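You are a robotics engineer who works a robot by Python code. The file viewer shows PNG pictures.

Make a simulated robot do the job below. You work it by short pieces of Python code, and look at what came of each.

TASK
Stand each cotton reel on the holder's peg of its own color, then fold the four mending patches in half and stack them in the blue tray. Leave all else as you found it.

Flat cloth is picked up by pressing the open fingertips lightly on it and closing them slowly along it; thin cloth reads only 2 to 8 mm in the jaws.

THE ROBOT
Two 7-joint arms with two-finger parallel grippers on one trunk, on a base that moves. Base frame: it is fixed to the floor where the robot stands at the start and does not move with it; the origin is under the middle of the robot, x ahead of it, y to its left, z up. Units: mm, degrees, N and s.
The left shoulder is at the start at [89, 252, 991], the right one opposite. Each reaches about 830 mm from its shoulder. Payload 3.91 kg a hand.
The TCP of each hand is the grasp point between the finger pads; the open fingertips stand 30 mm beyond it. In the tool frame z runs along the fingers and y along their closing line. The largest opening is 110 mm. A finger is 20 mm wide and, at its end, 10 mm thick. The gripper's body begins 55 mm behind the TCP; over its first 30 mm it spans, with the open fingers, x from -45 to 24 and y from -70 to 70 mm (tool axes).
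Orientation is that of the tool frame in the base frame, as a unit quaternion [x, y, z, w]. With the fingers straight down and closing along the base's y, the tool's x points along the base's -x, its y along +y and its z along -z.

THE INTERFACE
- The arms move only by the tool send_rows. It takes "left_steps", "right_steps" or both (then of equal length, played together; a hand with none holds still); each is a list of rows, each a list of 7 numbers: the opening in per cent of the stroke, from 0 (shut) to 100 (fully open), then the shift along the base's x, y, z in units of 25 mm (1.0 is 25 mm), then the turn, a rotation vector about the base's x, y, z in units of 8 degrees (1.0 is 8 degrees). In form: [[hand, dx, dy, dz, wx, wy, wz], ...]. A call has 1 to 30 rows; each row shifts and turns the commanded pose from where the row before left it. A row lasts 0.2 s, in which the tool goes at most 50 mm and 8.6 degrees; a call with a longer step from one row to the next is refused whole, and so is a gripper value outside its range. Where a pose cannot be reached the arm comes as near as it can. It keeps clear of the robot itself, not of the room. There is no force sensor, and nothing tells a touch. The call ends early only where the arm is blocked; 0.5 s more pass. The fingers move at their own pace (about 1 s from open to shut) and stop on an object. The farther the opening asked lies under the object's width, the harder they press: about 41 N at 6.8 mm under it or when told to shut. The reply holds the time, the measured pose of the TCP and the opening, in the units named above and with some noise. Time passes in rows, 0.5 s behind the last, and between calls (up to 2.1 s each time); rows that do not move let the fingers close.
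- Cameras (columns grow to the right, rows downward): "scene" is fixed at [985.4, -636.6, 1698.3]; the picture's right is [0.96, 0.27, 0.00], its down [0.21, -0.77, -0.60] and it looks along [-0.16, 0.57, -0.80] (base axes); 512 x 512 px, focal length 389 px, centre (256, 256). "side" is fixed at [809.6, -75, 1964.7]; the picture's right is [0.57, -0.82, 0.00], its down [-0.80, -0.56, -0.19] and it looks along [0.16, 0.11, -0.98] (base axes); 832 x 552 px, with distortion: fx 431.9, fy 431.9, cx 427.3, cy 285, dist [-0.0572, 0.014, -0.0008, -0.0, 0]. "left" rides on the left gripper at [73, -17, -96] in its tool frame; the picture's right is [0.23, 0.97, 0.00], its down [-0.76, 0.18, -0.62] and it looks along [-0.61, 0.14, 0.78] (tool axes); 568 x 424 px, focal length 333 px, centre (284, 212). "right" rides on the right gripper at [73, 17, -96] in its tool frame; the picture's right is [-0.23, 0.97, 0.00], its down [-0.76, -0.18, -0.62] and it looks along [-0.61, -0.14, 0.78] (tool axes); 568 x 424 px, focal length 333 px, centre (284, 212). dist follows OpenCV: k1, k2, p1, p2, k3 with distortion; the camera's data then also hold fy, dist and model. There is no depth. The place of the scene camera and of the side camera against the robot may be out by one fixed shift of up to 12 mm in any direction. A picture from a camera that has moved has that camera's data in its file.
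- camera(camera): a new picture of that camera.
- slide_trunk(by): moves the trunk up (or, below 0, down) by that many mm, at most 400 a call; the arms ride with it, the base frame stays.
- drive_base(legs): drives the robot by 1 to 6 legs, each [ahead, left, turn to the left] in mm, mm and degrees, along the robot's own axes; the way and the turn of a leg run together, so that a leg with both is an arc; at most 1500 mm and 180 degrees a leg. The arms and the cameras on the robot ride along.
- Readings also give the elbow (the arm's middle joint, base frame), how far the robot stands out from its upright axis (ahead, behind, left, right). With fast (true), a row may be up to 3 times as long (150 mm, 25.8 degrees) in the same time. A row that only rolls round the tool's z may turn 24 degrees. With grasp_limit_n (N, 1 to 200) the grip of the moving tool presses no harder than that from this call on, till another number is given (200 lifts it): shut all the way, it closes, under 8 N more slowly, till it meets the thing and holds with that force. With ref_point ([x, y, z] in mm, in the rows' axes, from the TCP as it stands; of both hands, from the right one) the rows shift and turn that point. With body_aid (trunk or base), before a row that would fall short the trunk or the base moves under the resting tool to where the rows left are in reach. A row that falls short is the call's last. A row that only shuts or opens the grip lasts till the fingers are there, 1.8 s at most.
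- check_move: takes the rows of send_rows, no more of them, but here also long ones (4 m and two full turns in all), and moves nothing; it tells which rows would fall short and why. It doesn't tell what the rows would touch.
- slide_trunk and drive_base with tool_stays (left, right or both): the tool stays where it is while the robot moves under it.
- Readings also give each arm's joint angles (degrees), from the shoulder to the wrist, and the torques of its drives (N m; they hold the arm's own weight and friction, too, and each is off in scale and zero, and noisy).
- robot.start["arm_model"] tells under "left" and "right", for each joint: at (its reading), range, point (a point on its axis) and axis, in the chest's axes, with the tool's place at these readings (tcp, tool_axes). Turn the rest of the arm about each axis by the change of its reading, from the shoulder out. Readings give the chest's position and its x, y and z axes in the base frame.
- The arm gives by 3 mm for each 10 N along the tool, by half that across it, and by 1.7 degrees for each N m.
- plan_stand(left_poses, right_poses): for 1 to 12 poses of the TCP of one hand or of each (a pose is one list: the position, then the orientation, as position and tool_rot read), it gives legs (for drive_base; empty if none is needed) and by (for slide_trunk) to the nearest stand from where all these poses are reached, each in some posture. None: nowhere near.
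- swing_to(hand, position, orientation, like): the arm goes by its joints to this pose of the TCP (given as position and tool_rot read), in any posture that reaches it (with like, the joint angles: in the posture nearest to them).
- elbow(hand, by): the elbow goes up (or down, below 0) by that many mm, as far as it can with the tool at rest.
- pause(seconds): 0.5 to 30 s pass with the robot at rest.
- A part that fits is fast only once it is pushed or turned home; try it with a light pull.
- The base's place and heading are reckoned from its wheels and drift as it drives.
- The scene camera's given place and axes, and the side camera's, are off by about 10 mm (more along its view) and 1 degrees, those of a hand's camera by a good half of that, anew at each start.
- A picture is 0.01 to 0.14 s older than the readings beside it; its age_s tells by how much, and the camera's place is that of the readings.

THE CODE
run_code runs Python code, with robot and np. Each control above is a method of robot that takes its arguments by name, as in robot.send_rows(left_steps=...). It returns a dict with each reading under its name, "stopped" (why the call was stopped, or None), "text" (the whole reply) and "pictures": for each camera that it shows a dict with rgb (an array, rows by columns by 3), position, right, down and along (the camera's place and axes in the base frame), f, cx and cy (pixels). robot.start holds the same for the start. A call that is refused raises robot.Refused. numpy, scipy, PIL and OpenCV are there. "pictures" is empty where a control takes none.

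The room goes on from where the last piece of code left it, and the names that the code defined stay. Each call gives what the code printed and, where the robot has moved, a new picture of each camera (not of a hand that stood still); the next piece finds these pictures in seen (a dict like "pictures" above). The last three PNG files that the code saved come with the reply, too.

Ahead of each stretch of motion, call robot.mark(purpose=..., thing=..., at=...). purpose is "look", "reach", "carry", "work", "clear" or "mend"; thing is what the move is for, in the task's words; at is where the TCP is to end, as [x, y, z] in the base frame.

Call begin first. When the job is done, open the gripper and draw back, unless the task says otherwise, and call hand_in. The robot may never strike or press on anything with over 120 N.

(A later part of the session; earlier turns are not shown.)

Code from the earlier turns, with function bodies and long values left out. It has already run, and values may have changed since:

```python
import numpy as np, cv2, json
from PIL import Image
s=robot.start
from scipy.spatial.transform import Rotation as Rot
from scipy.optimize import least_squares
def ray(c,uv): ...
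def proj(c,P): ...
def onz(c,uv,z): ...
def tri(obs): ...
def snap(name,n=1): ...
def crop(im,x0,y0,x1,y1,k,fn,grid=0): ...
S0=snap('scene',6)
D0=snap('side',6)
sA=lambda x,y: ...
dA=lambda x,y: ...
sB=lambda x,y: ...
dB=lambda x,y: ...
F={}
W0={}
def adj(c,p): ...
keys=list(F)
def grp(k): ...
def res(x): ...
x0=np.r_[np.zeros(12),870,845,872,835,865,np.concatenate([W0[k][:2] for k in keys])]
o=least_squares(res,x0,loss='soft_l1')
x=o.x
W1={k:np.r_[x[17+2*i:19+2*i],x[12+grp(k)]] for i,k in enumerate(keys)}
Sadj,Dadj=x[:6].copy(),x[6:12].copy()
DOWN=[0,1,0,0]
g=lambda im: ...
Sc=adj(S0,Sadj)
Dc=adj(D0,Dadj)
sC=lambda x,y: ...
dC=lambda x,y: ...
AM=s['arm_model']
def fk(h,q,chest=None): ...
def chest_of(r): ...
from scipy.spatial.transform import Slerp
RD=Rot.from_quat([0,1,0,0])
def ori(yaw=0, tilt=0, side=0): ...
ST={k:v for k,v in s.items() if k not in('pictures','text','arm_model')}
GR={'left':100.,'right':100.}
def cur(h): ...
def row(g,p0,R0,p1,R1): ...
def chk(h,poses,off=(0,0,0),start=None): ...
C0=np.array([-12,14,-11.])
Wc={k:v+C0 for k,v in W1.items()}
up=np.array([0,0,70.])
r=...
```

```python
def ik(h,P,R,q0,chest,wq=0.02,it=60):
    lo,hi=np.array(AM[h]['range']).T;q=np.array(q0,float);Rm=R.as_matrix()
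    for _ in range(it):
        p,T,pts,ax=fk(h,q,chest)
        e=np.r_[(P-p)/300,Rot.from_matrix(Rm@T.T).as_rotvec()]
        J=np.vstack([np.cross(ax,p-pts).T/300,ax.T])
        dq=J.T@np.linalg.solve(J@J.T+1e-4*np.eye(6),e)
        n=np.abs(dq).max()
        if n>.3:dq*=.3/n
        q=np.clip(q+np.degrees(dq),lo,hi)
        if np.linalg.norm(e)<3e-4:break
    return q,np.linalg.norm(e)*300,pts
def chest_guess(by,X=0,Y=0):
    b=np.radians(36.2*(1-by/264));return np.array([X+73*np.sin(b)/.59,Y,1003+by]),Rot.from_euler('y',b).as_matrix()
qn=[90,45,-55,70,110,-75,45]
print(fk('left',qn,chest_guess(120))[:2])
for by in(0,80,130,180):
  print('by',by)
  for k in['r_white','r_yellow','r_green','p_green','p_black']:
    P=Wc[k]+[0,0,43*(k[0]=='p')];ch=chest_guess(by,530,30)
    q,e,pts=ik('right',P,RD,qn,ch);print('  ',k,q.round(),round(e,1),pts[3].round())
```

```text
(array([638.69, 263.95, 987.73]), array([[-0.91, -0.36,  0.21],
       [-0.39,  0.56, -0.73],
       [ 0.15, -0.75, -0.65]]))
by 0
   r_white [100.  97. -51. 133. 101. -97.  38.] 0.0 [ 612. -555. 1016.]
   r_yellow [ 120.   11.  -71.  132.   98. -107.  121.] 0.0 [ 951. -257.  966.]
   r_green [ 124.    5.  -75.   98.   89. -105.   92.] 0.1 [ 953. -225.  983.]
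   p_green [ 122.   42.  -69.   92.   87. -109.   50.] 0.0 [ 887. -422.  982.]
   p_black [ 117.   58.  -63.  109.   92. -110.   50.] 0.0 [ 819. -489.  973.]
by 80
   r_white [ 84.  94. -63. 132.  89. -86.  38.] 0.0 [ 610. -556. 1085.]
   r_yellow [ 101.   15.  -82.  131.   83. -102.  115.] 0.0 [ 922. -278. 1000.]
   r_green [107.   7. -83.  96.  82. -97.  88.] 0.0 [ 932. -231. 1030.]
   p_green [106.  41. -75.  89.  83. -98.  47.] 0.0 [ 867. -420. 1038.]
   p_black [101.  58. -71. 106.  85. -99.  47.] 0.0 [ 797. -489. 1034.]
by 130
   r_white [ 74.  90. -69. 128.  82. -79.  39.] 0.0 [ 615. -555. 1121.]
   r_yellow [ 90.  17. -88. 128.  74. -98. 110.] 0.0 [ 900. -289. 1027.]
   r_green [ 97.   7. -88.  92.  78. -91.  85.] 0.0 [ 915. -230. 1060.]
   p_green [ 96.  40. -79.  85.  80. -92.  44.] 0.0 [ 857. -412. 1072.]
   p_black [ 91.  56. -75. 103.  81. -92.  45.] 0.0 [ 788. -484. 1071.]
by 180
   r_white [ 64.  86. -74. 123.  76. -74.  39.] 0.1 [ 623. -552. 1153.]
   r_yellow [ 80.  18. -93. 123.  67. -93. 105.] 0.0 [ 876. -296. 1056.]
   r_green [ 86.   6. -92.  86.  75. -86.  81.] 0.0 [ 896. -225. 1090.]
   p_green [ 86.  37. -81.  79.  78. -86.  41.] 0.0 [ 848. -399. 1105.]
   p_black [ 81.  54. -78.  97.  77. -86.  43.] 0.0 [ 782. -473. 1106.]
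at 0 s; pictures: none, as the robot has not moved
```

```python
def upd(r,show=True):
    global ST
    for k,v in r.items():
        if k not in('pictures','text'): ST[k]=v
    if show:
        print('stopped',r.get('stopped'),'t',r.get('t'),'base',r.get('robot x, y, heading'),'out',r.get('stands out'),'chest',r.get('chest position'))
        for h in('left','right'):
            if h+'_position' in r: print(' ',h,r[h+'_position'],r[h+'_tool_rot'],'w',r[h+'_gripper_width'],'q',r.get(h+'_joint angles'),'elb',r.get(h+'_elbow'))
    return r
robot.mark(purpose='reach',thing='white cotton reel',at=[869,-390,960])
r=upd(robot.slide_trunk(by=130));print(r['text'])
```

```text
stopped None t 2.2 base [0.7, 1.3, 0.1] out [470.0, 300.0, 440.0, 540.0] chest [50.8, -0.0, 1125.1]
  left [419.6, 106.7, 1140.9] [-0.004, 1.0, -0.001, 0.001] w 110.2 q [130.4, 26.7, -65.4, 105.3, 109.5, -115.1, 85.7] elb [369.1, 376.9, 1191.1]
  right [413.2, -277.0, 1141.7] [-0.003, 1.0, -0.003, -0.004] w 110.2 q [10.7, 137.5, 36.3, 111.7, 135.1, -82.7, 41.2] elb [169.9, -464.0, 1353.0]
t: 2.2
left_position: [419.6, 106.7, 1140.9]
left_tool_rot: [-0.004, 1.0, -0.001, 0.001]
left_gripper_width: 110.2
left_joint angles: [130.4, 26.7, -65.4, 105.3, 109.5, -115.1, 85.7]
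left_joint torques: [17.91, 0.21, 9.77, -3.24, 0.03, -0.26, 0.22]
left_elbow: [369.1, 376.9, 1191.1]
right_position: [413.2, -277.0, 1141.7]
right_tool_rot: [-0.003, 1.0, -0.003, -0.004]
right_gripper_width: 110.2
right_joint angles: [10.7, 137.5, 36.3, 111.7, 135.1, -82.7, 41.2]
right_joint torques: [11.7, 6.27, 4.98, -5.97, 0.11, -0.11, -0.08]
right_elbow: [169.9, -464.0, 1353.0]
trunk travel left (down, up): [-380.0, 134.0]
robot x, y, heading: [0.7, 1.3, 0.1]
stands out: [470.0, 300.0, 440.0, 540.0]
chest position: [50.8, -0.0, 1125.1]
chest axes: [[0.8779, 0.0, -0.4788], [0.0, 1.0, 0.0], [0.4788, 0.0, 0.8779]]
at 2 s; pictures: scene, right, left, side
```

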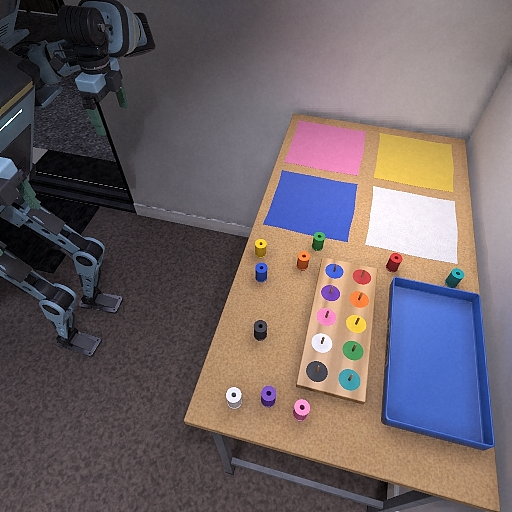

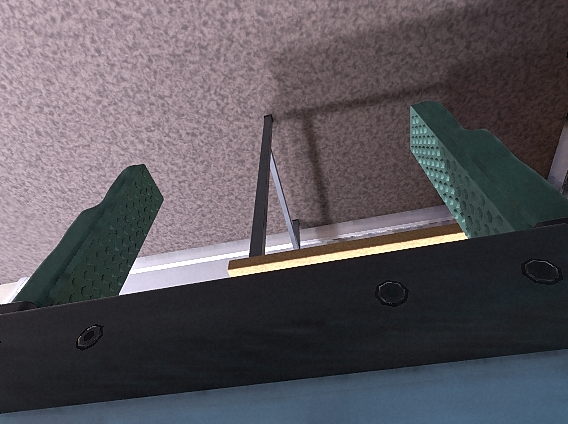

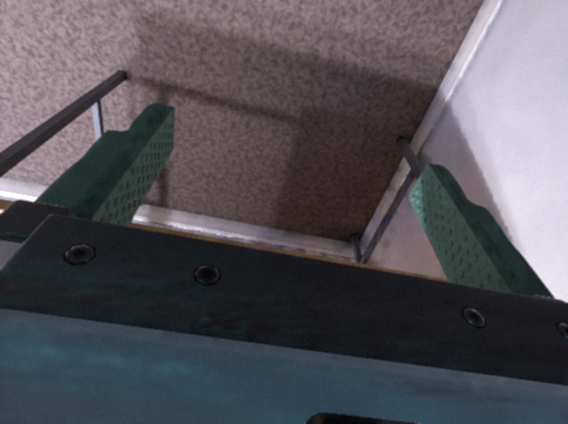

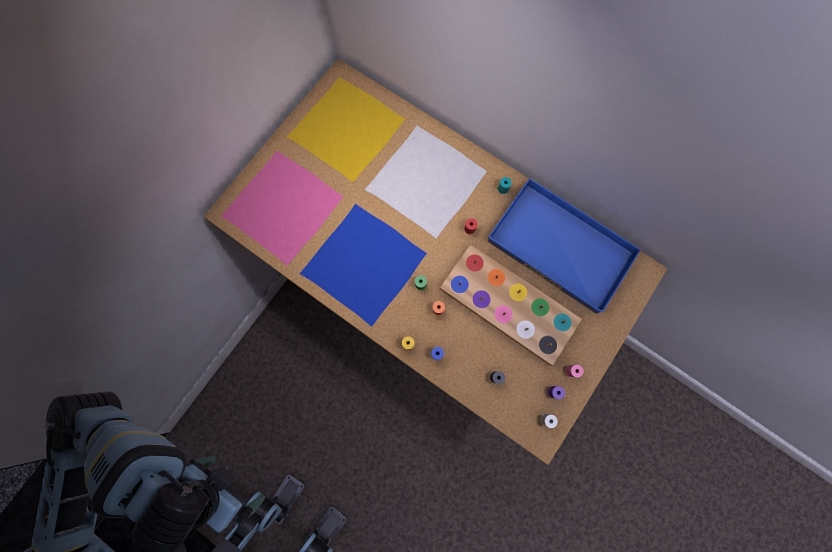

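```python
LOG=[]
for h in('left','right'):
    p=dict(s['pictures'][h]);p['P'],p['Q']=np.array(s[h+'_position']),np.array(s[h+'_tool_rot']);p['h']=h;p['tag']='start';LOG.append(p)
    p=dict(seen[h]);p['P'],p['Q']=np.array(ST[h+'_position']),np.array(ST[h+'_tool_rot']);p['h']=h;p['tag']='up';LOG.append(p)
CH=chest_of(ST)
def chest_at(X,Y,hd=0):
    Rz=Rot.from_euler('z',hd,degrees=True).as_matrix();return Rz@np.array([50.8,0,1125.1])+[X,Y,0],Rz@CH[1]
qn=[95,45,-75,100,82,-92,55]
for k in ['r_'+c for c in['white','purple','pink','black','blue','yellow','orange','green']]+['p_'+c for c in['white','purple','pink','black','blue','yellow','orange','green']]:
    P=Wc[k]+[0,0,43*(k[0]=='p')]
    q,e,pts=ik('right',P,RD,qn,chest_at(495,0));print('  ',k,q.round(),round(e,1),pts[3].round())
print('hover',ik('right',np.array([388,-226,1000.]),RD,qn,CH))
for yaw in(0,-45,-90):
    q,e,pts=ik('left',np.array([400,330,1040.]),ori(yaw),ST['left_joint angles'],CH);print(yaw,q.round(),e,pts[3].round())
p,R=cur('left')
print(robot.check_move(left_steps=[row(100,p,R,np.array([400,330,1040.]),ori(-90))])['text'])
```

```text
r_white [ 91.  83. -72. 127.  82. -85.  44.] 0.0 [ 627. -579. 1093.]
   r_purple [ 95.  71. -72. 115.  81. -89.  43.] 0.0 [ 693. -557. 1069.]
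   r_pink [ 98.  61. -72.  98.  80. -91.  35.] 0.0 [ 740. -530. 1060.]
   r_black [ 96.  55. -75. 130.  78. -95.  72.] 0.0 [ 763. -509. 1040.]
   r_blue [  97.   26.  -80.  127.   75. -102.   98.] 0.0 [ 856. -371. 1007.]
   r_yellow [  98.   12.  -82.  120.   74. -103.  105.] 0.0 [ 875. -290. 1000.]
   r_orange [101.  14. -80. 100.  74. -99.  84.] 0.0 [ 880. -303. 1022.]
   r_green [103.  -0. -80.  82.  73. -97.  79.] 0.0 [ 886. -222. 1032.]
   p_white [103.  41. -74.  98.  79. -97.  54.] 0.1 [ 824. -450. 1049.]
   p_purple [104.  22. -77.  90.  77. -98.  66.] 0.0 [ 875. -348. 1044.]
   p_pink [103.  32. -75.  95.  78. -98.  61.] 0.0 [ 853. -403. 1045.]
   p_black [102.  50. -73.  98.  80. -95.  46.] 0.0 [ 793. -487. 1056.]
   p_blue [105.  11. -78.  82.  76. -98.  69.] 0.0 [ 888. -286. 1046.]
   p_yellow [106.  24. -76.  75.  77. -96.  49.] 0.0 [ 873. -361. 1055.]
   p_orange [107.  14. -77.  69.  76. -96.  52.] 0.0 [ 888. -306. 1057.]
   p_green [105.  32. -75.  78.  77. -96.  43.] 0.0 [ 854. -406. 1056.]
hover (array([ 109.86,   53.19,  -64.78,  129.25,   97.6 , -107.36,   76.06]), np.float64(0.003526058320894346), array([[  68.36, -182.  , 1115.52],
       [  68.36, -252.  , 1115.52],
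       [ 127.47, -331.97, 1106.46],
       [ 288.8 , -502.3 , 1094.55],
       [ 340.02, -419.5 , 1127.65],
       [ 388.03, -225.99, 1189.94],
       [ 388.  , -225.98, 1134.95]]))
0 [ 113.   68.  -61.  123.  101. -111.   56.] 0.03555863121128782 [ 218.  551. 1115.]
-45 [ 109.   67.  -56.  123.  101. -113.   12.] 0.00025708489888726235 [ 221.  549. 1106.]
-90 [ 106.   66.  -52.  123.  100. -114.  -33.] 0.005208660985859816 [ 224.  547. 1098.]
every row is in reach
at 2 s; pictures: scene, side
```

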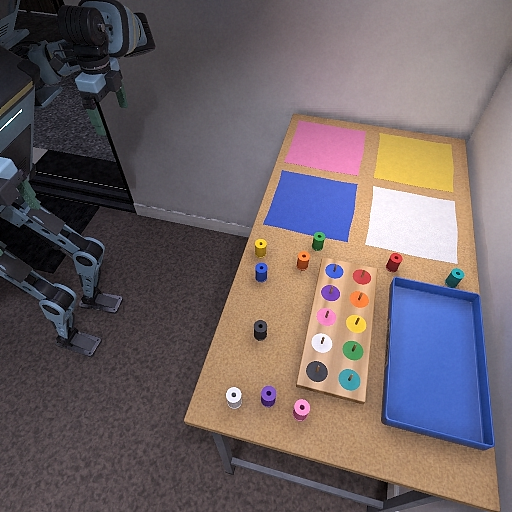

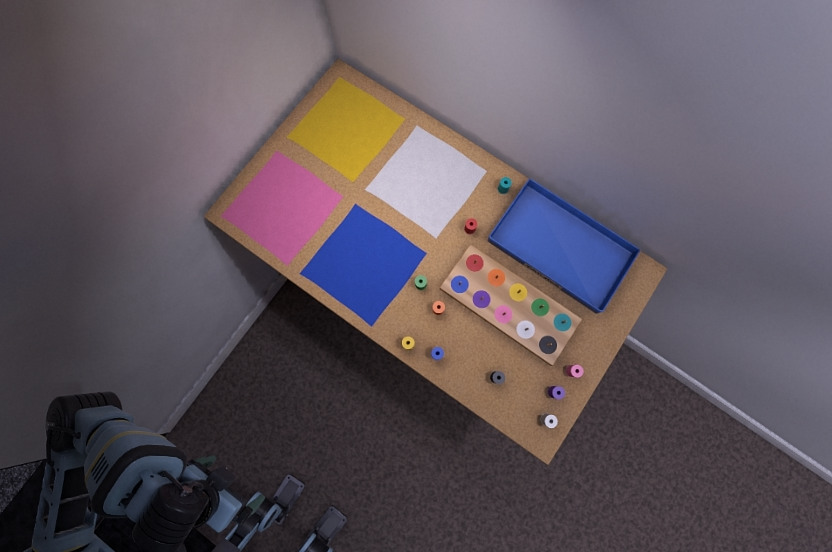

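```python
CMD={}
def sync(h=None):
    for k in([h] if h else['left','right']): CMD[k]=cur(k)
sync()
def dense(start,wps,blend,n=60):
    P=[start[0]]+[np.array(w[0],float) for w in wps];R=[start[1]]+[w[1] for w in wps]
    m=len(wps);u=np.linspace(0,m,m*n+1);P=np.array(P)
    pos=np.stack([np.interp(u,np.arange(m+1),P[:,k]) for k in range(3)],1)
    for i in range(1,m):
        b=blend[i-1] if np.ndim(blend) else blend
        l0=np.linalg.norm(P[i]-P[i-1]);l1=np.linalg.norm(P[i+1]-P[i])
        if min(l0,l1)<1e-3 or b<=0: continue
        a0=min(b/l0,.5);a1=min(b/l1,.5);A=P[i]+(P[i-1]-P[i])*a0;B=P[i]+(P[i+1]-P[i])*a1
        sel=(u>i-a0)&(u<i+a1);t=np.where(u[sel]<i,.5*(u[sel]-i+a0)/a0,.5+.5*(u[sel]-i)/a1)[:,None]
        pos[sel]=(1-t)**2*A+2*t*(1-t)*P[i]+t*t*B
    return u,pos,Slerp(np.arange(m+1),Rot.concatenate(R))
def mkrows(paths,v=40,w=7.5,blend=40,ease=(2,2),starts=None):
    # paths: {hand:[(P,R,g),...]}, same number of waypoints for each hand; v may be one per segment
    D={h:dense((starts or CMD)[h],p,blend) for h,p in paths.items()}
    u=list(D.values())[0][0];m=int(round(u[-1]));seg=np.minimum((u[1:]-1e-9).astype(int),m-1)
    vv=np.array(v,float)[seg] if np.ndim(v) else v
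    c=np.zeros(len(u)-1)+1e-6
    for h,(u,pos,sl) in D.items():
        Rs=sl(u);c=np.maximum(c,np.maximum(np.linalg.norm(np.diff(pos,axis=0),axis=1)/vv,np.degrees((Rs[1:]*Rs[:-1].inv()).magnitude())/w))
    S=np.r_[0,np.cumsum(c)];N=1
    while True:
        wt=np.minimum(1,np.minimum((np.arange(N)+1)/(ease[0]+1),(N-np.arange(N))/(ease[1]+1)))
        if wt.sum()>=S[-1]-1e-6:break
        N+=1
    us=np.interp(np.cumsum(wt)/wt.sum()*S[-1],S,u);us[-1]=u[-1];out={}
    for h,(u,pos,sl) in D.items():
        p0,R0=(starts or CMD)[h];rows=[]
        for x in us:
            p1=np.array([np.interp(x,u,pos[:,k]) for k in range(3)]);R1=sl(min(x,u[-1]))
            rows.append(row(paths[h][min(int(x-1e-9),m-1)][2],p0,R0,p1,R1));p0,R0=p1,R1
        out[h]=rows
    return out
def send(rows,show=True,**kw):
    n=len(list(rows.values())[0]);r=None
    for i in range(0,n,30):
        part={h:[list(map(float,x)) for x in v[i:i+30]] for h,v in rows.items()}
        r=upd(robot.send_rows(**{h+'_steps':v for h,v in part.items()},**kw),False)
        for h,v in part.items():
            p,R=CMD[h]
            for x in v: p=p+25*np.array(x[1:4]);R=Rot.from_rotvec(np.radians(8*np.array(x[4:7])))*R
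            CMD[h]=(p,R);GR[h]=v[-1][0]
        extra={k:v for k,v in r.items() if 'short' in k or 'block' in k}
        if r['stopped'] or extra:
            print('!!',r['text']);sync();raise RuntimeError('stopped')
    if show:
        for h in rows:
            p,R=cur(h);print(h,'n',n,'t',r['t'],p,'err',p-CMD[h][0],np.degrees((R*CMD[h][1].inv()).as_rotvec()),'w',r[h+'_gripper_width'],'q',np.round(r[h+'_joint angles']),'elb',r[h+'_elbow'])
    return r
def go(left=None,right=None,v=40,w=7.5,blend=40,ease=(2,2),check=True,**kw):
    rows=mkrows({h:p for h,p in(('left',left),('right',right)) if p},v,w,blend,ease)
    if check:
        t=robot.check_move(**{h+'_steps':[list(map(float,x)) for x in r[:30]] for h,r in rows.items()})['text']
        if 'every row is in reach' not in t: print(t);raise RuntimeError('check')
    return send(rows,**kw)
def look(h,tag,n=3):
    p=snap(h,n);p['P'],p['Q']=np.array(ST[h+'_position']),np.array(ST[h+'_tool_rot']);p['h']=h;p['tag']=tag;p['cmd']=CMD[h];LOG.append(p);return p
robot.mark(purpose='clear',thing='left hand, out of the way of the reels',at=[455,300,1040])
go(left=[([455,300,1040],ori(-90),100)])
robot.mark(purpose='reach',thing='black cotton reel',at=[883,-226,1000])
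r=upd(robot.swing_to(hand='right',position=[388,-226,1000],orientation=[0,1,0,0],like=[100,54,-75,129,86,-97,74]));sync('right')
```

```text
left n 15 t 5.6 [ 455.3  301.  1040. ] err [0.3 1.  0. ] [-0.32  0.   -0.16] w 110.2 q [ 129.   60.  -83.  112.  102. -103.  -36.] elb [255.8, 525.0, 1154.1]
stopped None t 10.0 base [0.7, 1.3, 0.1] out [530.0, 300.0, 590.0, 580.0] chest [50.3, -0.0, 1126.0]
  left [454.9, 300.1, 1040.0] [0.707, 0.707, -0.001, 0.001] w 110.2 q [129.0, 59.9, -82.7, 112.4, 101.5, -102.8, -35.8] elb [257.0, 524.9, 1154.9]
  right [387.7, -226.0, 1000.3] [0.0, 1.0, 0.001, 0.0] w 110.2 q [110.0, 53.3, -65.1, 129.2, 97.6, -107.1, 75.9] elb [288.1, -502.9, 1096.1]
at 10 s; pictures: scene, right, left, side
```

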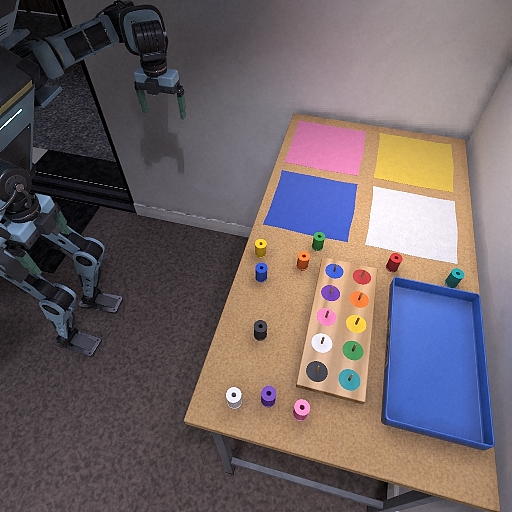

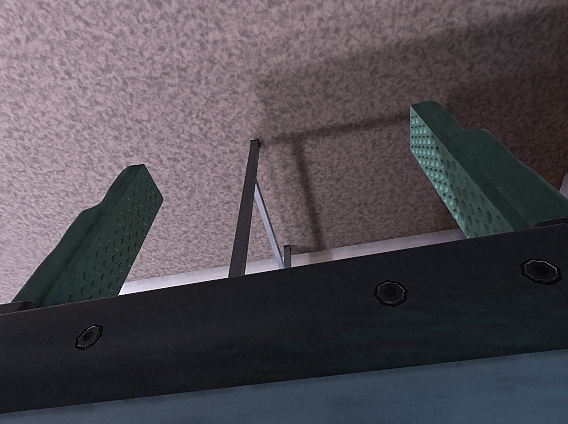

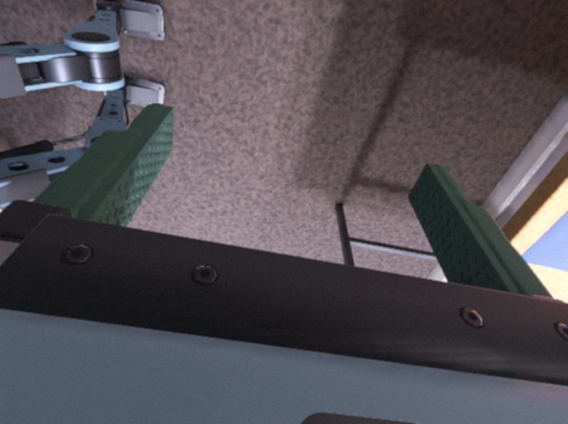

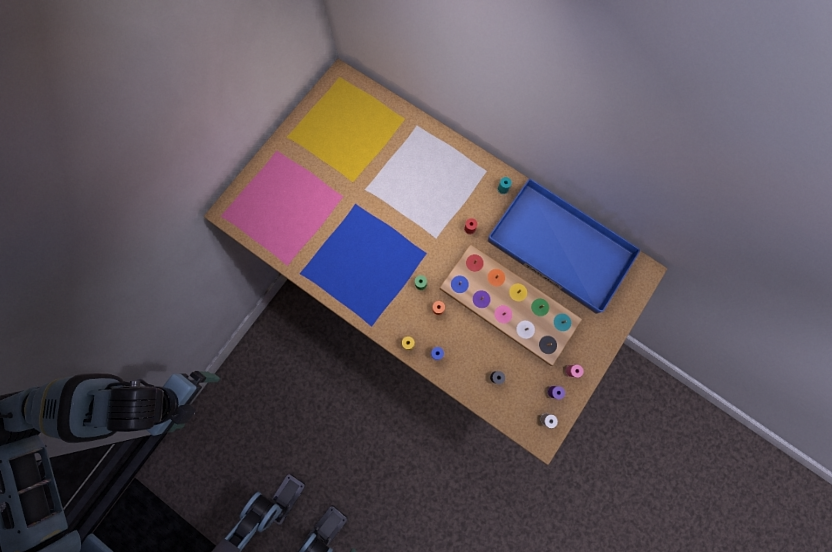

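```python
r=upd(robot.drive_base(legs=[[495,-5,0]]));sync()
a=look('right','hover_black',4);b=look('left','park',4)
Image.fromarray(a['rgb']).resize((1136,848),Image.BICUBIC).save('a.png')
```

```text
stopped None t 13.3 base [493.3, -2.1, 0.4] out [530.0, 300.0, 590.0, 580.0] chest [544.1, -3.4, 1125.7]
  left [946.6, 299.8, 1039.7] [0.704, 0.71, -0.001, 0.001] w 110.2 q [129.0, 59.9, -82.7, 112.4, 101.5, -102.8, -35.8] elb [746.1, 523.1, 1154.9]
  right [883.4, -226.9, 999.9] [-0.003, 1.0, 0.001, -0.001] w 110.2 q [109.9, 53.4, -65.1, 129.2, 97.6, -107.0, 75.9] elb [784.9, -504.1, 1096.3]
at 13 s; pictures: scene, right, left, side, a.png
```

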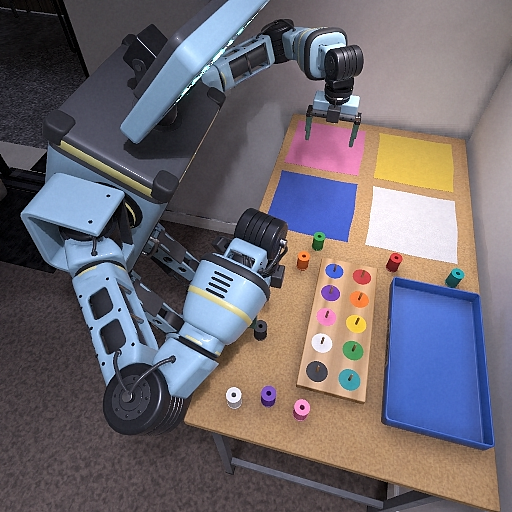

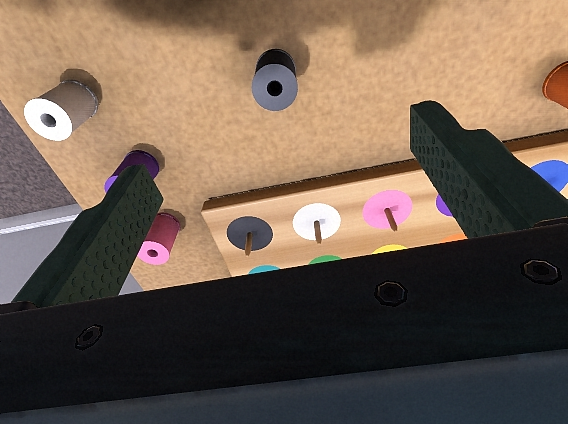

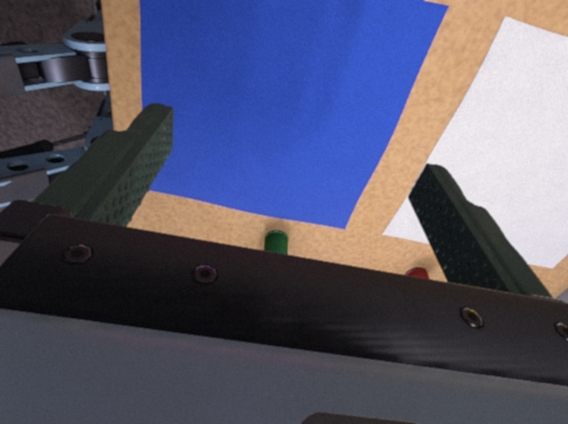

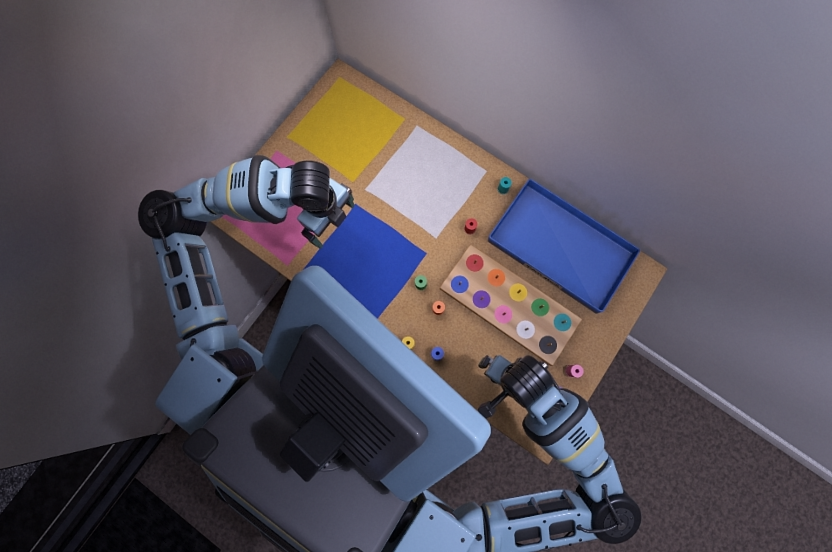

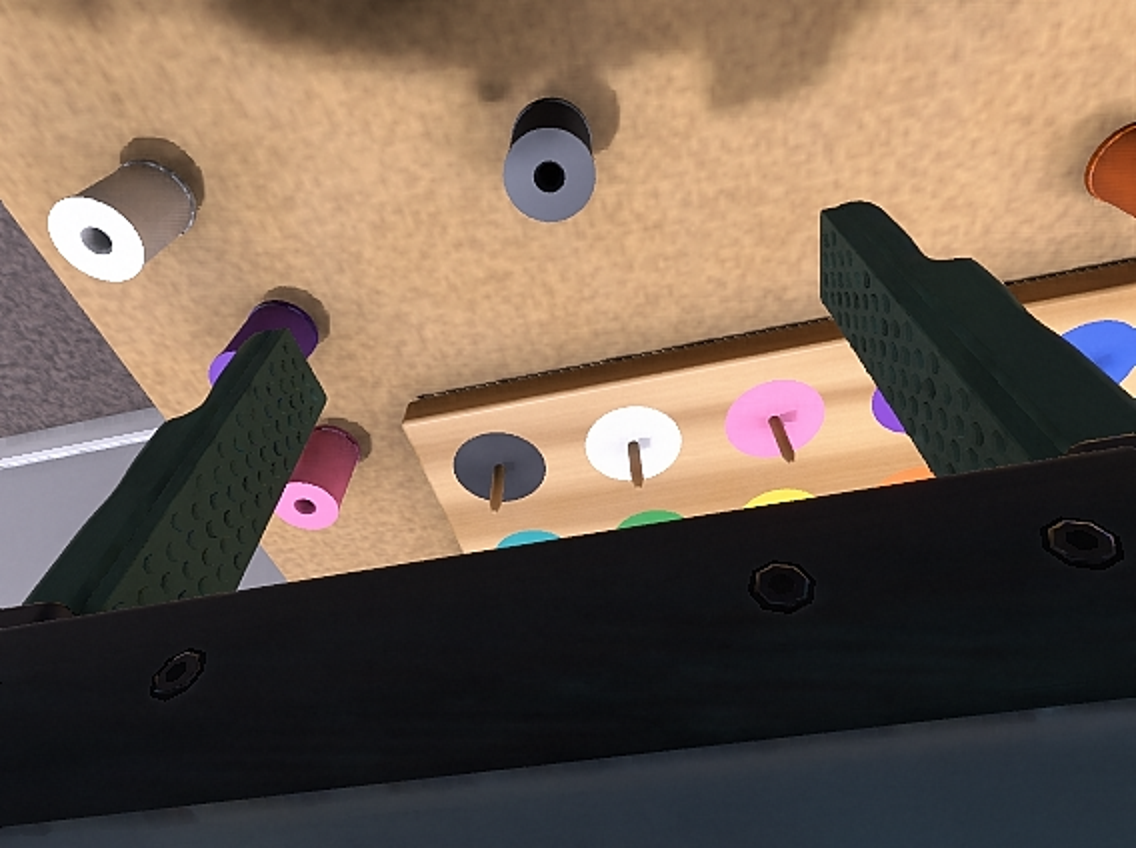

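```python
from scipy.ndimage import map_coordinates
def toolcam(p):
    R=Rot.from_quat(p['Q']).inv();c={k:p[k] for k in('f','cx','cy')}
    c['position']=R.apply(p['position']-p['P'])
    for k in('right','down','along'):c[k]=R.apply(p[k])
    return c
for p in LOG:
    c=toolcam(p);print(p['h'],p['tag'],c['position'],c['right'].round(4).tolist(),c['along'].round(4).tolist())
TC={h:toolcam([p for p in LOG if p['h']==h][-1]) for h in('left','right')}
for h in TC:
    print(h,[(x,y,proj(TC[h],[x,y,30]).round(1).tolist()) for y in(55.1,-55.1) for x in(10,-10)])
im=LOG[2]['rgb'];print(LOG[2]['h'])
A=np.hstack([g(im[140:240,100:190]),g(im[85:185,385:475])]);Image.fromarray(A).resize((1440,800),Image.BICUBIC).save('a.png')
im=LOG[0]['rgb']
A=np.hstack([g(im[85:185,110:200]),g(im[140:240,385:475])]);Image.fromarray(A).resize((1440,800),Image.BICUBIC).save('b.png')
crop(a['rgb'],190,30,430,280,5,'c.png')
```

```text
left start [ 72.96 -17.52 -95.79] [0.2262, 0.974, 0.0009] [-0.6064, 0.1401, 0.7827]
left up [ 72.75 -17.41 -95.51] [0.2262, 0.974, 0.0004] [-0.6078, 0.1409, 0.7814]
right start [ 72.31  17.31 -95.82] [-0.2289, 0.9734, 0.0003] [-0.607, -0.143, 0.7818]
right up [ 72.27  17.25 -96.03] [-0.23, 0.9732, 0.0004] [-0.6061, -0.1437, 0.7822]
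right hover_black [ 72.49  17.23 -95.52] [-0.2279, 0.9737, -0.0001] [-0.6074, -0.1421, 0.7816]
left park [ 72.78 -16.98 -95.81] [0.2254, 0.9742, 0.0011] [-0.6088, 0.14, 0.7809]
left [(10, 55.1, [411.6, 170.9]), (-10, 55.1, [392.4, 206.0]), (10, -55.1, [154.2, 116.7]), (-10, -55.1, [154.8, 160.1])]
right [(10, 55.1, [414.1, 116.6]), (-10, 55.1, [413.7, 160.1]), (10, -55.1, [156.3, 171.4]), (-10, -55.1, [175.6, 206.5])]
right
at 13 s; pictures: a.png, b.png, c.png
```

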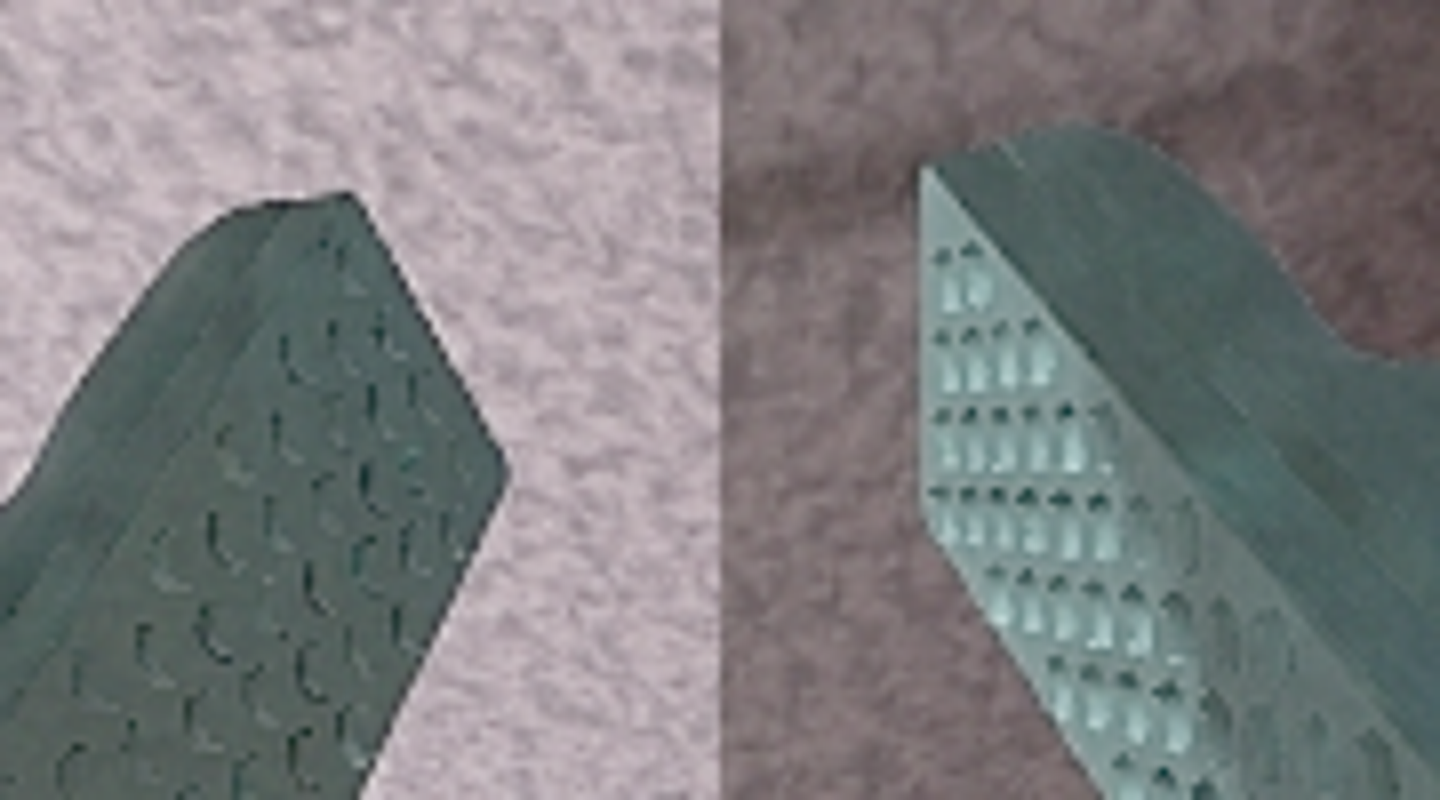

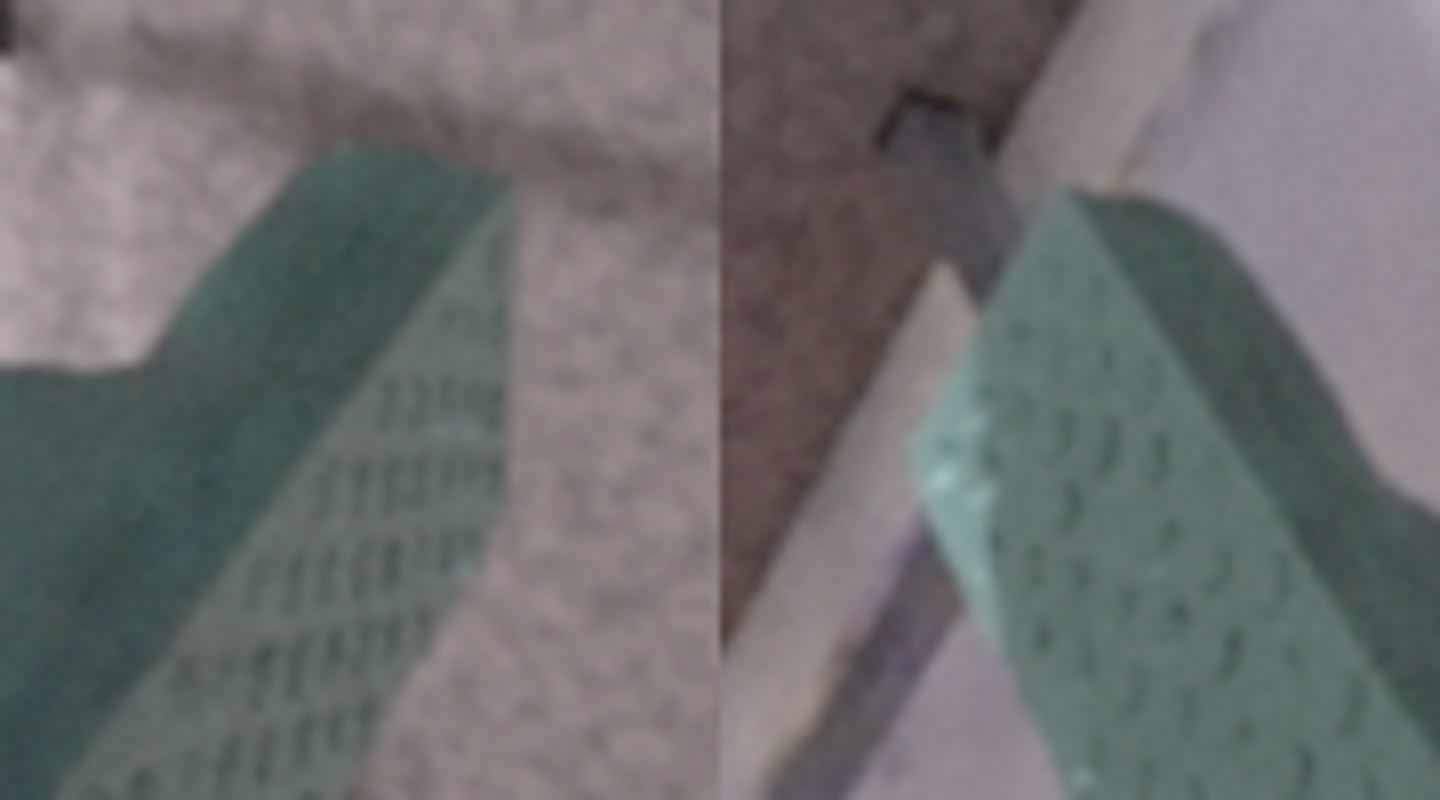

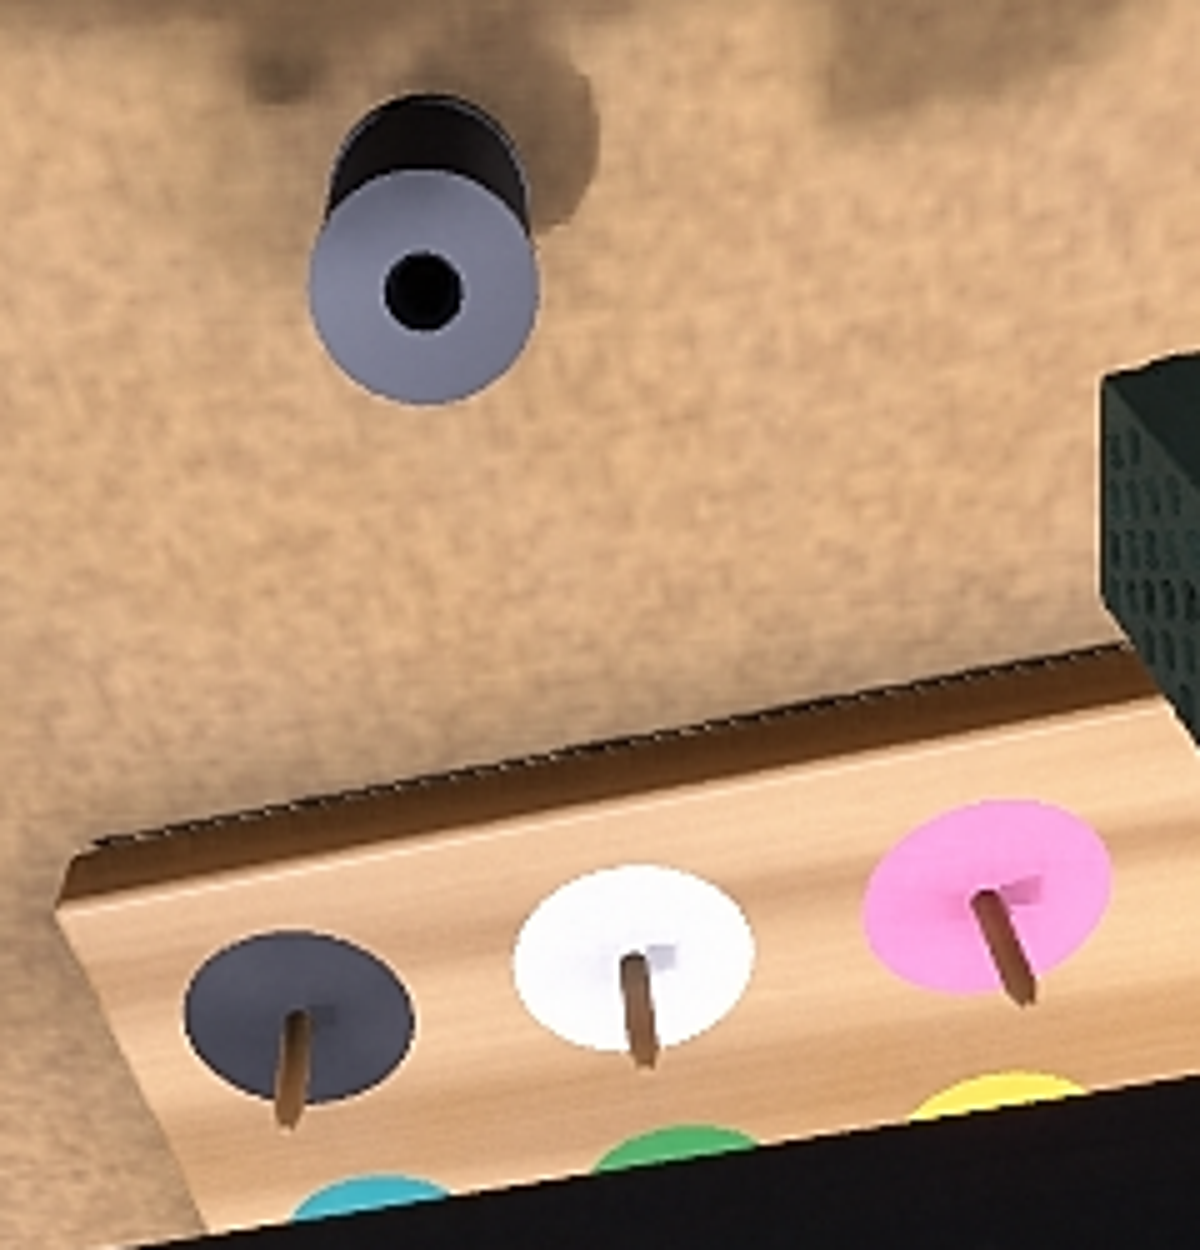

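```python
FING={'right':[((10,-55.1,30),(143.6,163.9)),((-10,-55.1,30),(163.9,198.8)),((10,55.1,30),(410.3,105.6)),((-10,55.1,30),(410.3,149.4))],
      'left':[((10,-55.1,30),(174.7,107.5)),((-10,-55.1,30),(173.7,150)),((10,55.1,30),(428.5,163.4)),((-10,55.1,30),(408.5,196.9))]}
def mkT(sg):
    c=dict(f=332.7,cx=284.,cy=212.);c['position']=np.array([72.6,17.2*sg,-95.8]);al=np.array([-.6072,-.1425*sg,.7817]);al/=np.linalg.norm(al)
    rt=np.cross(al,[0,0,1.]);rt/=np.linalg.norm(rt);rt*=np.sign(rt[1]);c['along']=al;c['right']=rt;c['down']=np.cross(al,rt);return c
T0={'right':mkT(1),'left':mkT(-1)}
EX={}
for h in T0:
    f=lambda x:np.concatenate([(proj(adj(T0[h],x),P)-uv)/.5 for P,uv in FING[h]]+[x[:3]/4,x[3:]/.5])
    o=least_squares(f,np.zeros(6));EX[h]=o.x;print(h,o.x,o.fun[:8]*.5)
def wcam(p,ex=None,dp=None):
    c=adj(T0[p['h']],EX[p['h']] if ex is None else ex);R=Rot.from_quat(p['Q']);P=np.array(p['P'],float)
    if dp is not None: P=P+dp[:3];R=Rot.from_rotvec(np.radians(dp[3:]))*R
    c['position']=P+R.apply(c['position'])
    for k in('right','down','along'):c[k]=R.apply(c[k])
    if 'rgb' in p:c['rgb']=p['rgb']
    return c
def back(c,uv,z):
    uv=np.atleast_2d(uv);d=c['along']+((uv[:,0]-c['cx'])/c['f'])[:,None]*c['right']+((uv[:,1]-c['cy'])/c['f'])[:,None]*c['down']
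    return c['position']+d*((z-c['position'][2])/d[:,2])[:,None]
def samp(im,uv):
    return np.stack([map_coordinates(im[...,k].astype(float),[uv[...,1]-.5,uv[...,0]-.5],order=1,mode='nearest') for k in range(3)],-1)
def circ(c,C,r,span=(4,2,1.2),fixr=False,arc=None,tol=60,n=90):
    C=np.array(C,float);im=c['rgb'];th=np.linspace(0,2*np.pi,n,endpoint=False) if arc is None else np.radians(np.linspace(arc[0],arc[1],n))
    U=np.stack([np.cos(th),np.sin(th),0*th],1);H,Wd=im.shape[:2]
    for sp in span:
        rr=np.linspace(r-sp,r+sp,41);uv=proj(c,C+U[:,None]*rr[None,:,None]);col=samp(im,uv)
        gr=np.linalg.norm(col[:,2:]-col[:,:-2],axis=2);gr=cv2.GaussianBlur(gr,(7,1),0,sigmaY=.01)
        i=gr.argmax(1);ins=samp(im,proj(c,C+U*max(r-sp-.5,r*.6)));med=np.median(ins,0)
        ok=(np.linalg.norm(ins-med,axis=1)<tol)&(i>0)&(i<38)&(uv[:,20,0]>4)&(uv[:,20,0]<Wd-4)&(uv[:,20,1]>4)&(uv[:,20,1]<H-4)
        if ok.sum()<10: return None
        wg=np.clip(gr-.6*gr.max(1,keepdims=True),0,None)*(np.abs(np.arange(39)[None]-i[:,None])<8)
        re=(wg*rr[1:-1]).sum(1)/(wg.sum(1)+1e-9);E=(C+U*re[:,None])[ok]
        f=lambda x:np.linalg.norm(E[:,:2]-x[:2],axis=1)-(r if fixr else x[2])
        o=least_squares(f,[C[0],C[1],r],loss='cauchy',f_scale=sp/10)
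        C[:2]=o.x[:2];r=r if fixr else o.x[2]
    inl=np.abs(o.fun)<.35
    return dict(C=C,r=r,n=int(inl.sum()),rms=float(np.sqrt(np.mean(o.fun[inl]**2))),E=proj(c,E[inl]),uv=proj(c,C),s=r/((C-c['position'])@c['along']))
c=wcam(a)
a['obs']={}
for k,uv,r in[('r_black',(274.6,88.3),15.5),('r_white',(48,120),15.5),('r_pink',(152.3,253),15.5),('p_black',(250,233),24),('p_white',(317,221),24),('p_pink',(387.5,209),24)]:
    C=back(c,uv,Wc[k][2])[0];o=circ(c,C,r);a['obs'][k]=o;print(k,o['C'],round(o['r'],2),o['n'],round(o['rms'],2),o['C']-W1[k])
print('hole',circ(c,a['obs']['r_black']['C'],5,span=(2,1))['r'])
```

```text
right [-4.68  1.42  3.07 -0.26 -0.74 -0.1 ] [-0.21 -0.86  0.65  0.87  0.   -0.96 -0.37  1.12]
left [-2.75 -6.16 -2.64  0.33 -0.68  0.16] [ 0.13 -0.54  0.06  0.65  0.16 -0.88 -0.44  0.9 ]
r_black [ 888.15 -229.56  870.59] 15.39 85 0.13 [ -6.95  10.34 -11.  ]
r_white [ 874.31 -388.91  870.59] 15.44 86 0.16 [ -6.83  15.3  -11.  ]
r_pink [1013.14 -380.07  870.59] 15.75 45 0.16 [ -8.    12.56 -11.  ]
p_black [1032.2  -291.02  846.  ] 23.43 71 0.18 [ -6.98  10.99 -11.  ]
p_white [1032.07 -222.8   846.  ] 23.75 68 0.18 [ -6.87  10.42 -11.  ]
p_pink [1031.87 -154.57  846.  ] 23.56 59 0.16 [ -7.21   9.35 -11.  ]
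hole 5.119592830347579
at 13 s; pictures: none, as the robot has not moved
```

```python
robot.mark(purpose='reach',thing='black cotton reel',at=[888,-230,868])
go(right=[([888,-229.5,922],RD,52)],v=30)
a2=look('right','low_black',4)
Image.fromarray(a2['rgb']).resize((1136,848),Image.BICUBIC).save('a.png')
c=wcam(a2);a2['obs']={}
o=circ(c,a['obs']['r_black']['C'],15.4);a2['obs']['r_black']=o;print(o['C'],o['r'],o['n'],o['rms'])
```

```text
right n 5 t 14.7 [ 887.7 -229.3  922.2] err [-0.3  0.2  0.2] [0.11 0.   0.11] w 57.8 q [104.  56. -74. 130.  86. -98.  73.] elb [771.1, -513.0, 1071.2]
[ 884.62 -228.78  870.59] 14.97768456002625 48 0.11020549336639442
at 15 s; pictures: scene, right, side, a.png
```

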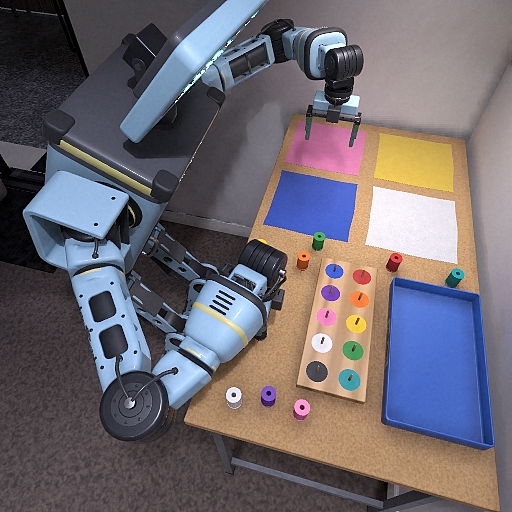

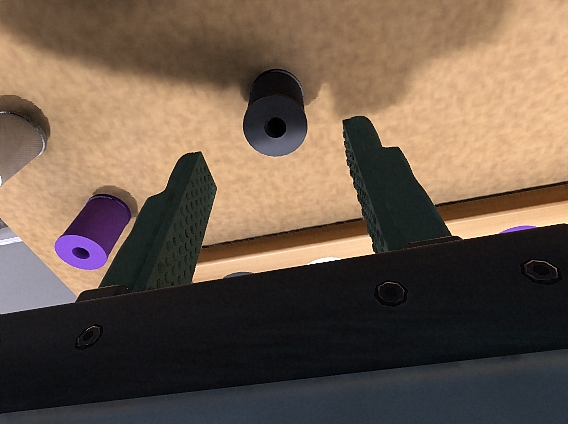

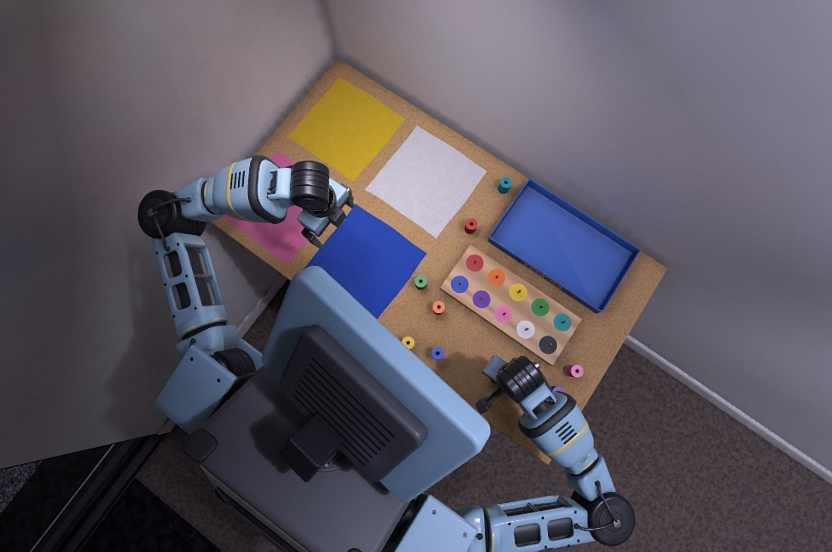

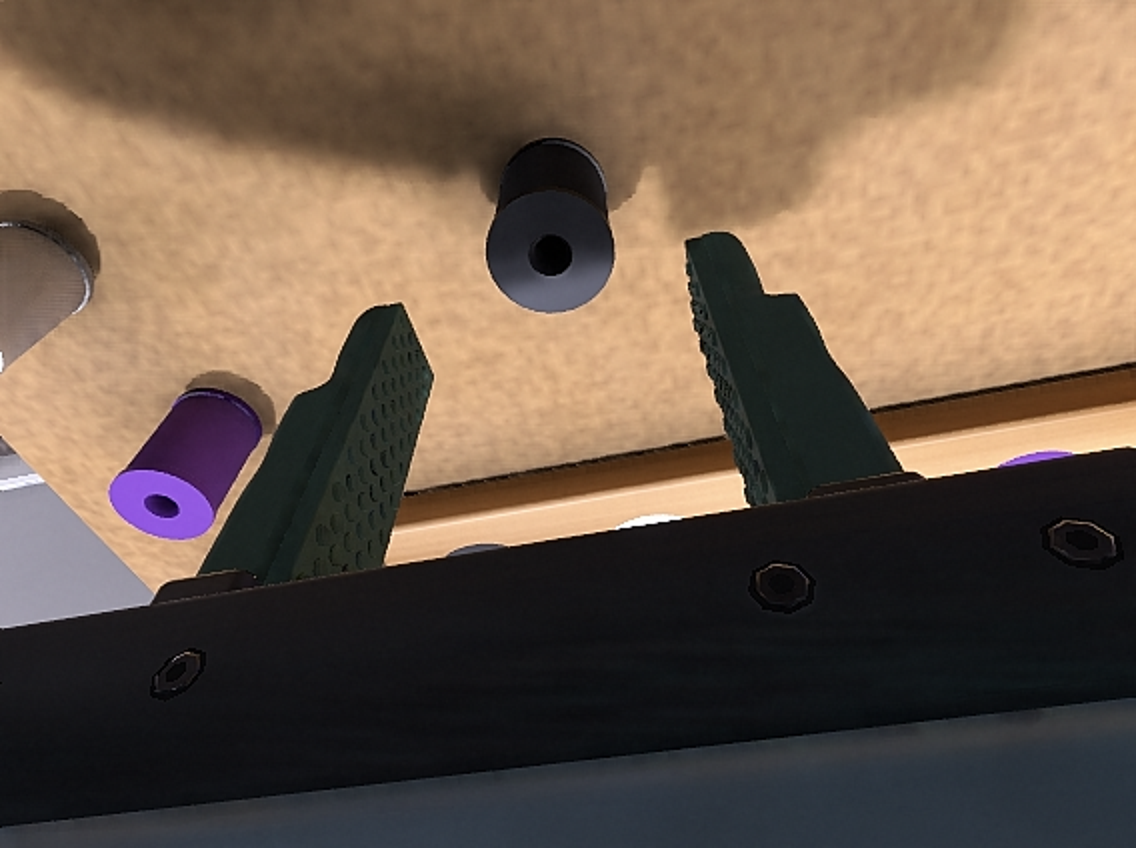

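```python
def edgeline(im,p0,p1,sp=3,n=40):
    p0=np.array(p0,float);p1=np.array(p1,float)
    for sp_ in(sp,1.8):
        t=np.linspace(0,1,n)[:,None];d=(p1-p0)/np.linalg.norm(p1-p0);nr=np.array([-d[1],d[0]]);rr=np.linspace(-sp_,sp_,41)
        B=p0+t*(p1-p0);col=samp(im,B[:,None]+rr[None,:,None]*nr)
        gr=np.linalg.norm(col[:,4:]-col[:,:-4],axis=2);wg=np.clip(gr-.6*gr.max(1,keepdims=True),0,None);e=(wg*rr[2:-2]).sum(1)/(wg.sum(1)+1e-9)
        o=least_squares(lambda x:x[0]+(x[1]-x[0])*t[:,0]-e,[0,0],loss='cauchy',f_scale=.2)
        p0=p0+o.x[0]*nr;p1=p1+o.x[1]*nr
    return p0,p1,np.median(np.abs(o.fun))
LN=[]
im=a['rgb']
for nm,ax,p0,p1,I in[('body',1,(150,290.5),(455,241),im),('bodyblue',1,(20,411),(550,351),LOG[2]['rgb']),('f-y x-',2,(161,204),(143,243),im),('f+y x-',2,(414,155),(462,231),im),('f+y x+',2,(414,110),(478,180),LOG[2]['rgb']),('f-y x- 58',2,(215.5,195),(203,246),a2['rgb'])]:
    q0,q1,e=edgeline(I,p0,p1);LN.append((ax,q0,q1));print(nm,q0,q1,round(e,2))
    c=adj(T0['right'],EX['right']);n=np.cross(ray(c,q0)[1],ray(c,q1)[1]);n/=np.linalg.norm(n);print('   off deg',np.degrees(n[ax]),n)
def show(p,fn,k=2,box=None,gam=1,pts=()):
    im=p['rgb'] if gam==1 else (255*(p['rgb']/255.)**gam).astype(np.uint8)
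    x0,y0,x1,y1=box or(0,0,im.shape[1],im.shape[0])
    A=np.array(Image.fromarray(im[y0:y1,x0:x1]).resize(((x1-x0)*k,(y1-y0)*k),Image.BICUBIC))
    for o in p.get('obs',{}).values():
        for e in list(o['E'])+[o['uv']]: cv2.circle(A,(int((e[0]-x0)*k),int((e[1]-y0)*k)),1,(255,0,0),-1)
    for e in pts: cv2.circle(A,(int((e[0]-x0)*k),int((e[1]-y0)*k)),2,(0,255,0),-1)
    Image.fromarray(A).save(fn)
c=wcam(a2)
a2['obs']['r_black']=o=circ(c,a2['obs']['r_black']['C'],15,span=(1.5,1),tol=200);print(o['C'],o['r'],o['n'],o['rms'])
a2['obs']['r_purple']=o=circ(c,back(c,(81,252),870.6)[0],15,tol=100);print(o['C'],o['r'],o['n'],o['rms'],o['C']-W1['r_purple'])
for p in(a,a2):
    o=circ(wcam(p),p['obs']['r_black']['C'],5,span=(2,1));print('hole',o['C'],o['r'],o['n'])
show(a2,'a.png',5,(180,50,400,200),.6)
```

```text
body [149.96 290.25] [454.99 240.96] 0.21
   off deg 0.042243533530435286 [-0.67  0.   -0.75]
bodyblue [ 20.03 411.29] [549.98 350.86] 0.18
   off deg 0.05429550369422939 [-0.41  0.   -0.91]
f-y x- [161.62 204.29] [142.99 243.  ] 0.13
   off deg 0.9017080809968492 [ 0.7  -0.71  0.02]
f+y x- [413.84 155.1 ] [462.57 230.64] 0.09
   off deg -0.5835245920685713 [-0.44 -0.9  -0.01]
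f+y x+ [414.31 109.73] [475.04 182.67] 0.17
   off deg -0.7034191722299371 [-0.55 -0.83 -0.01]
f-y x- 58 [215.41 194.98] [201.62 245.66] 0.18
   off deg 0.491719877721313 [ 0.54 -0.84  0.01]
[ 884.76 -228.76  870.59] 15.073277133415054 81 0.13409315954246476
[ 937.69 -365.51  870.6 ] 15.230942698602666 68 0.17506552126482597 [-11.76  17.11 -10.99]
hole [ 888.21 -229.62  870.59] 5.119592830347579 90
hole [ 884.77 -228.85  870.59] 5.123742856453903 79
at 15 s; pictures: a.png
```

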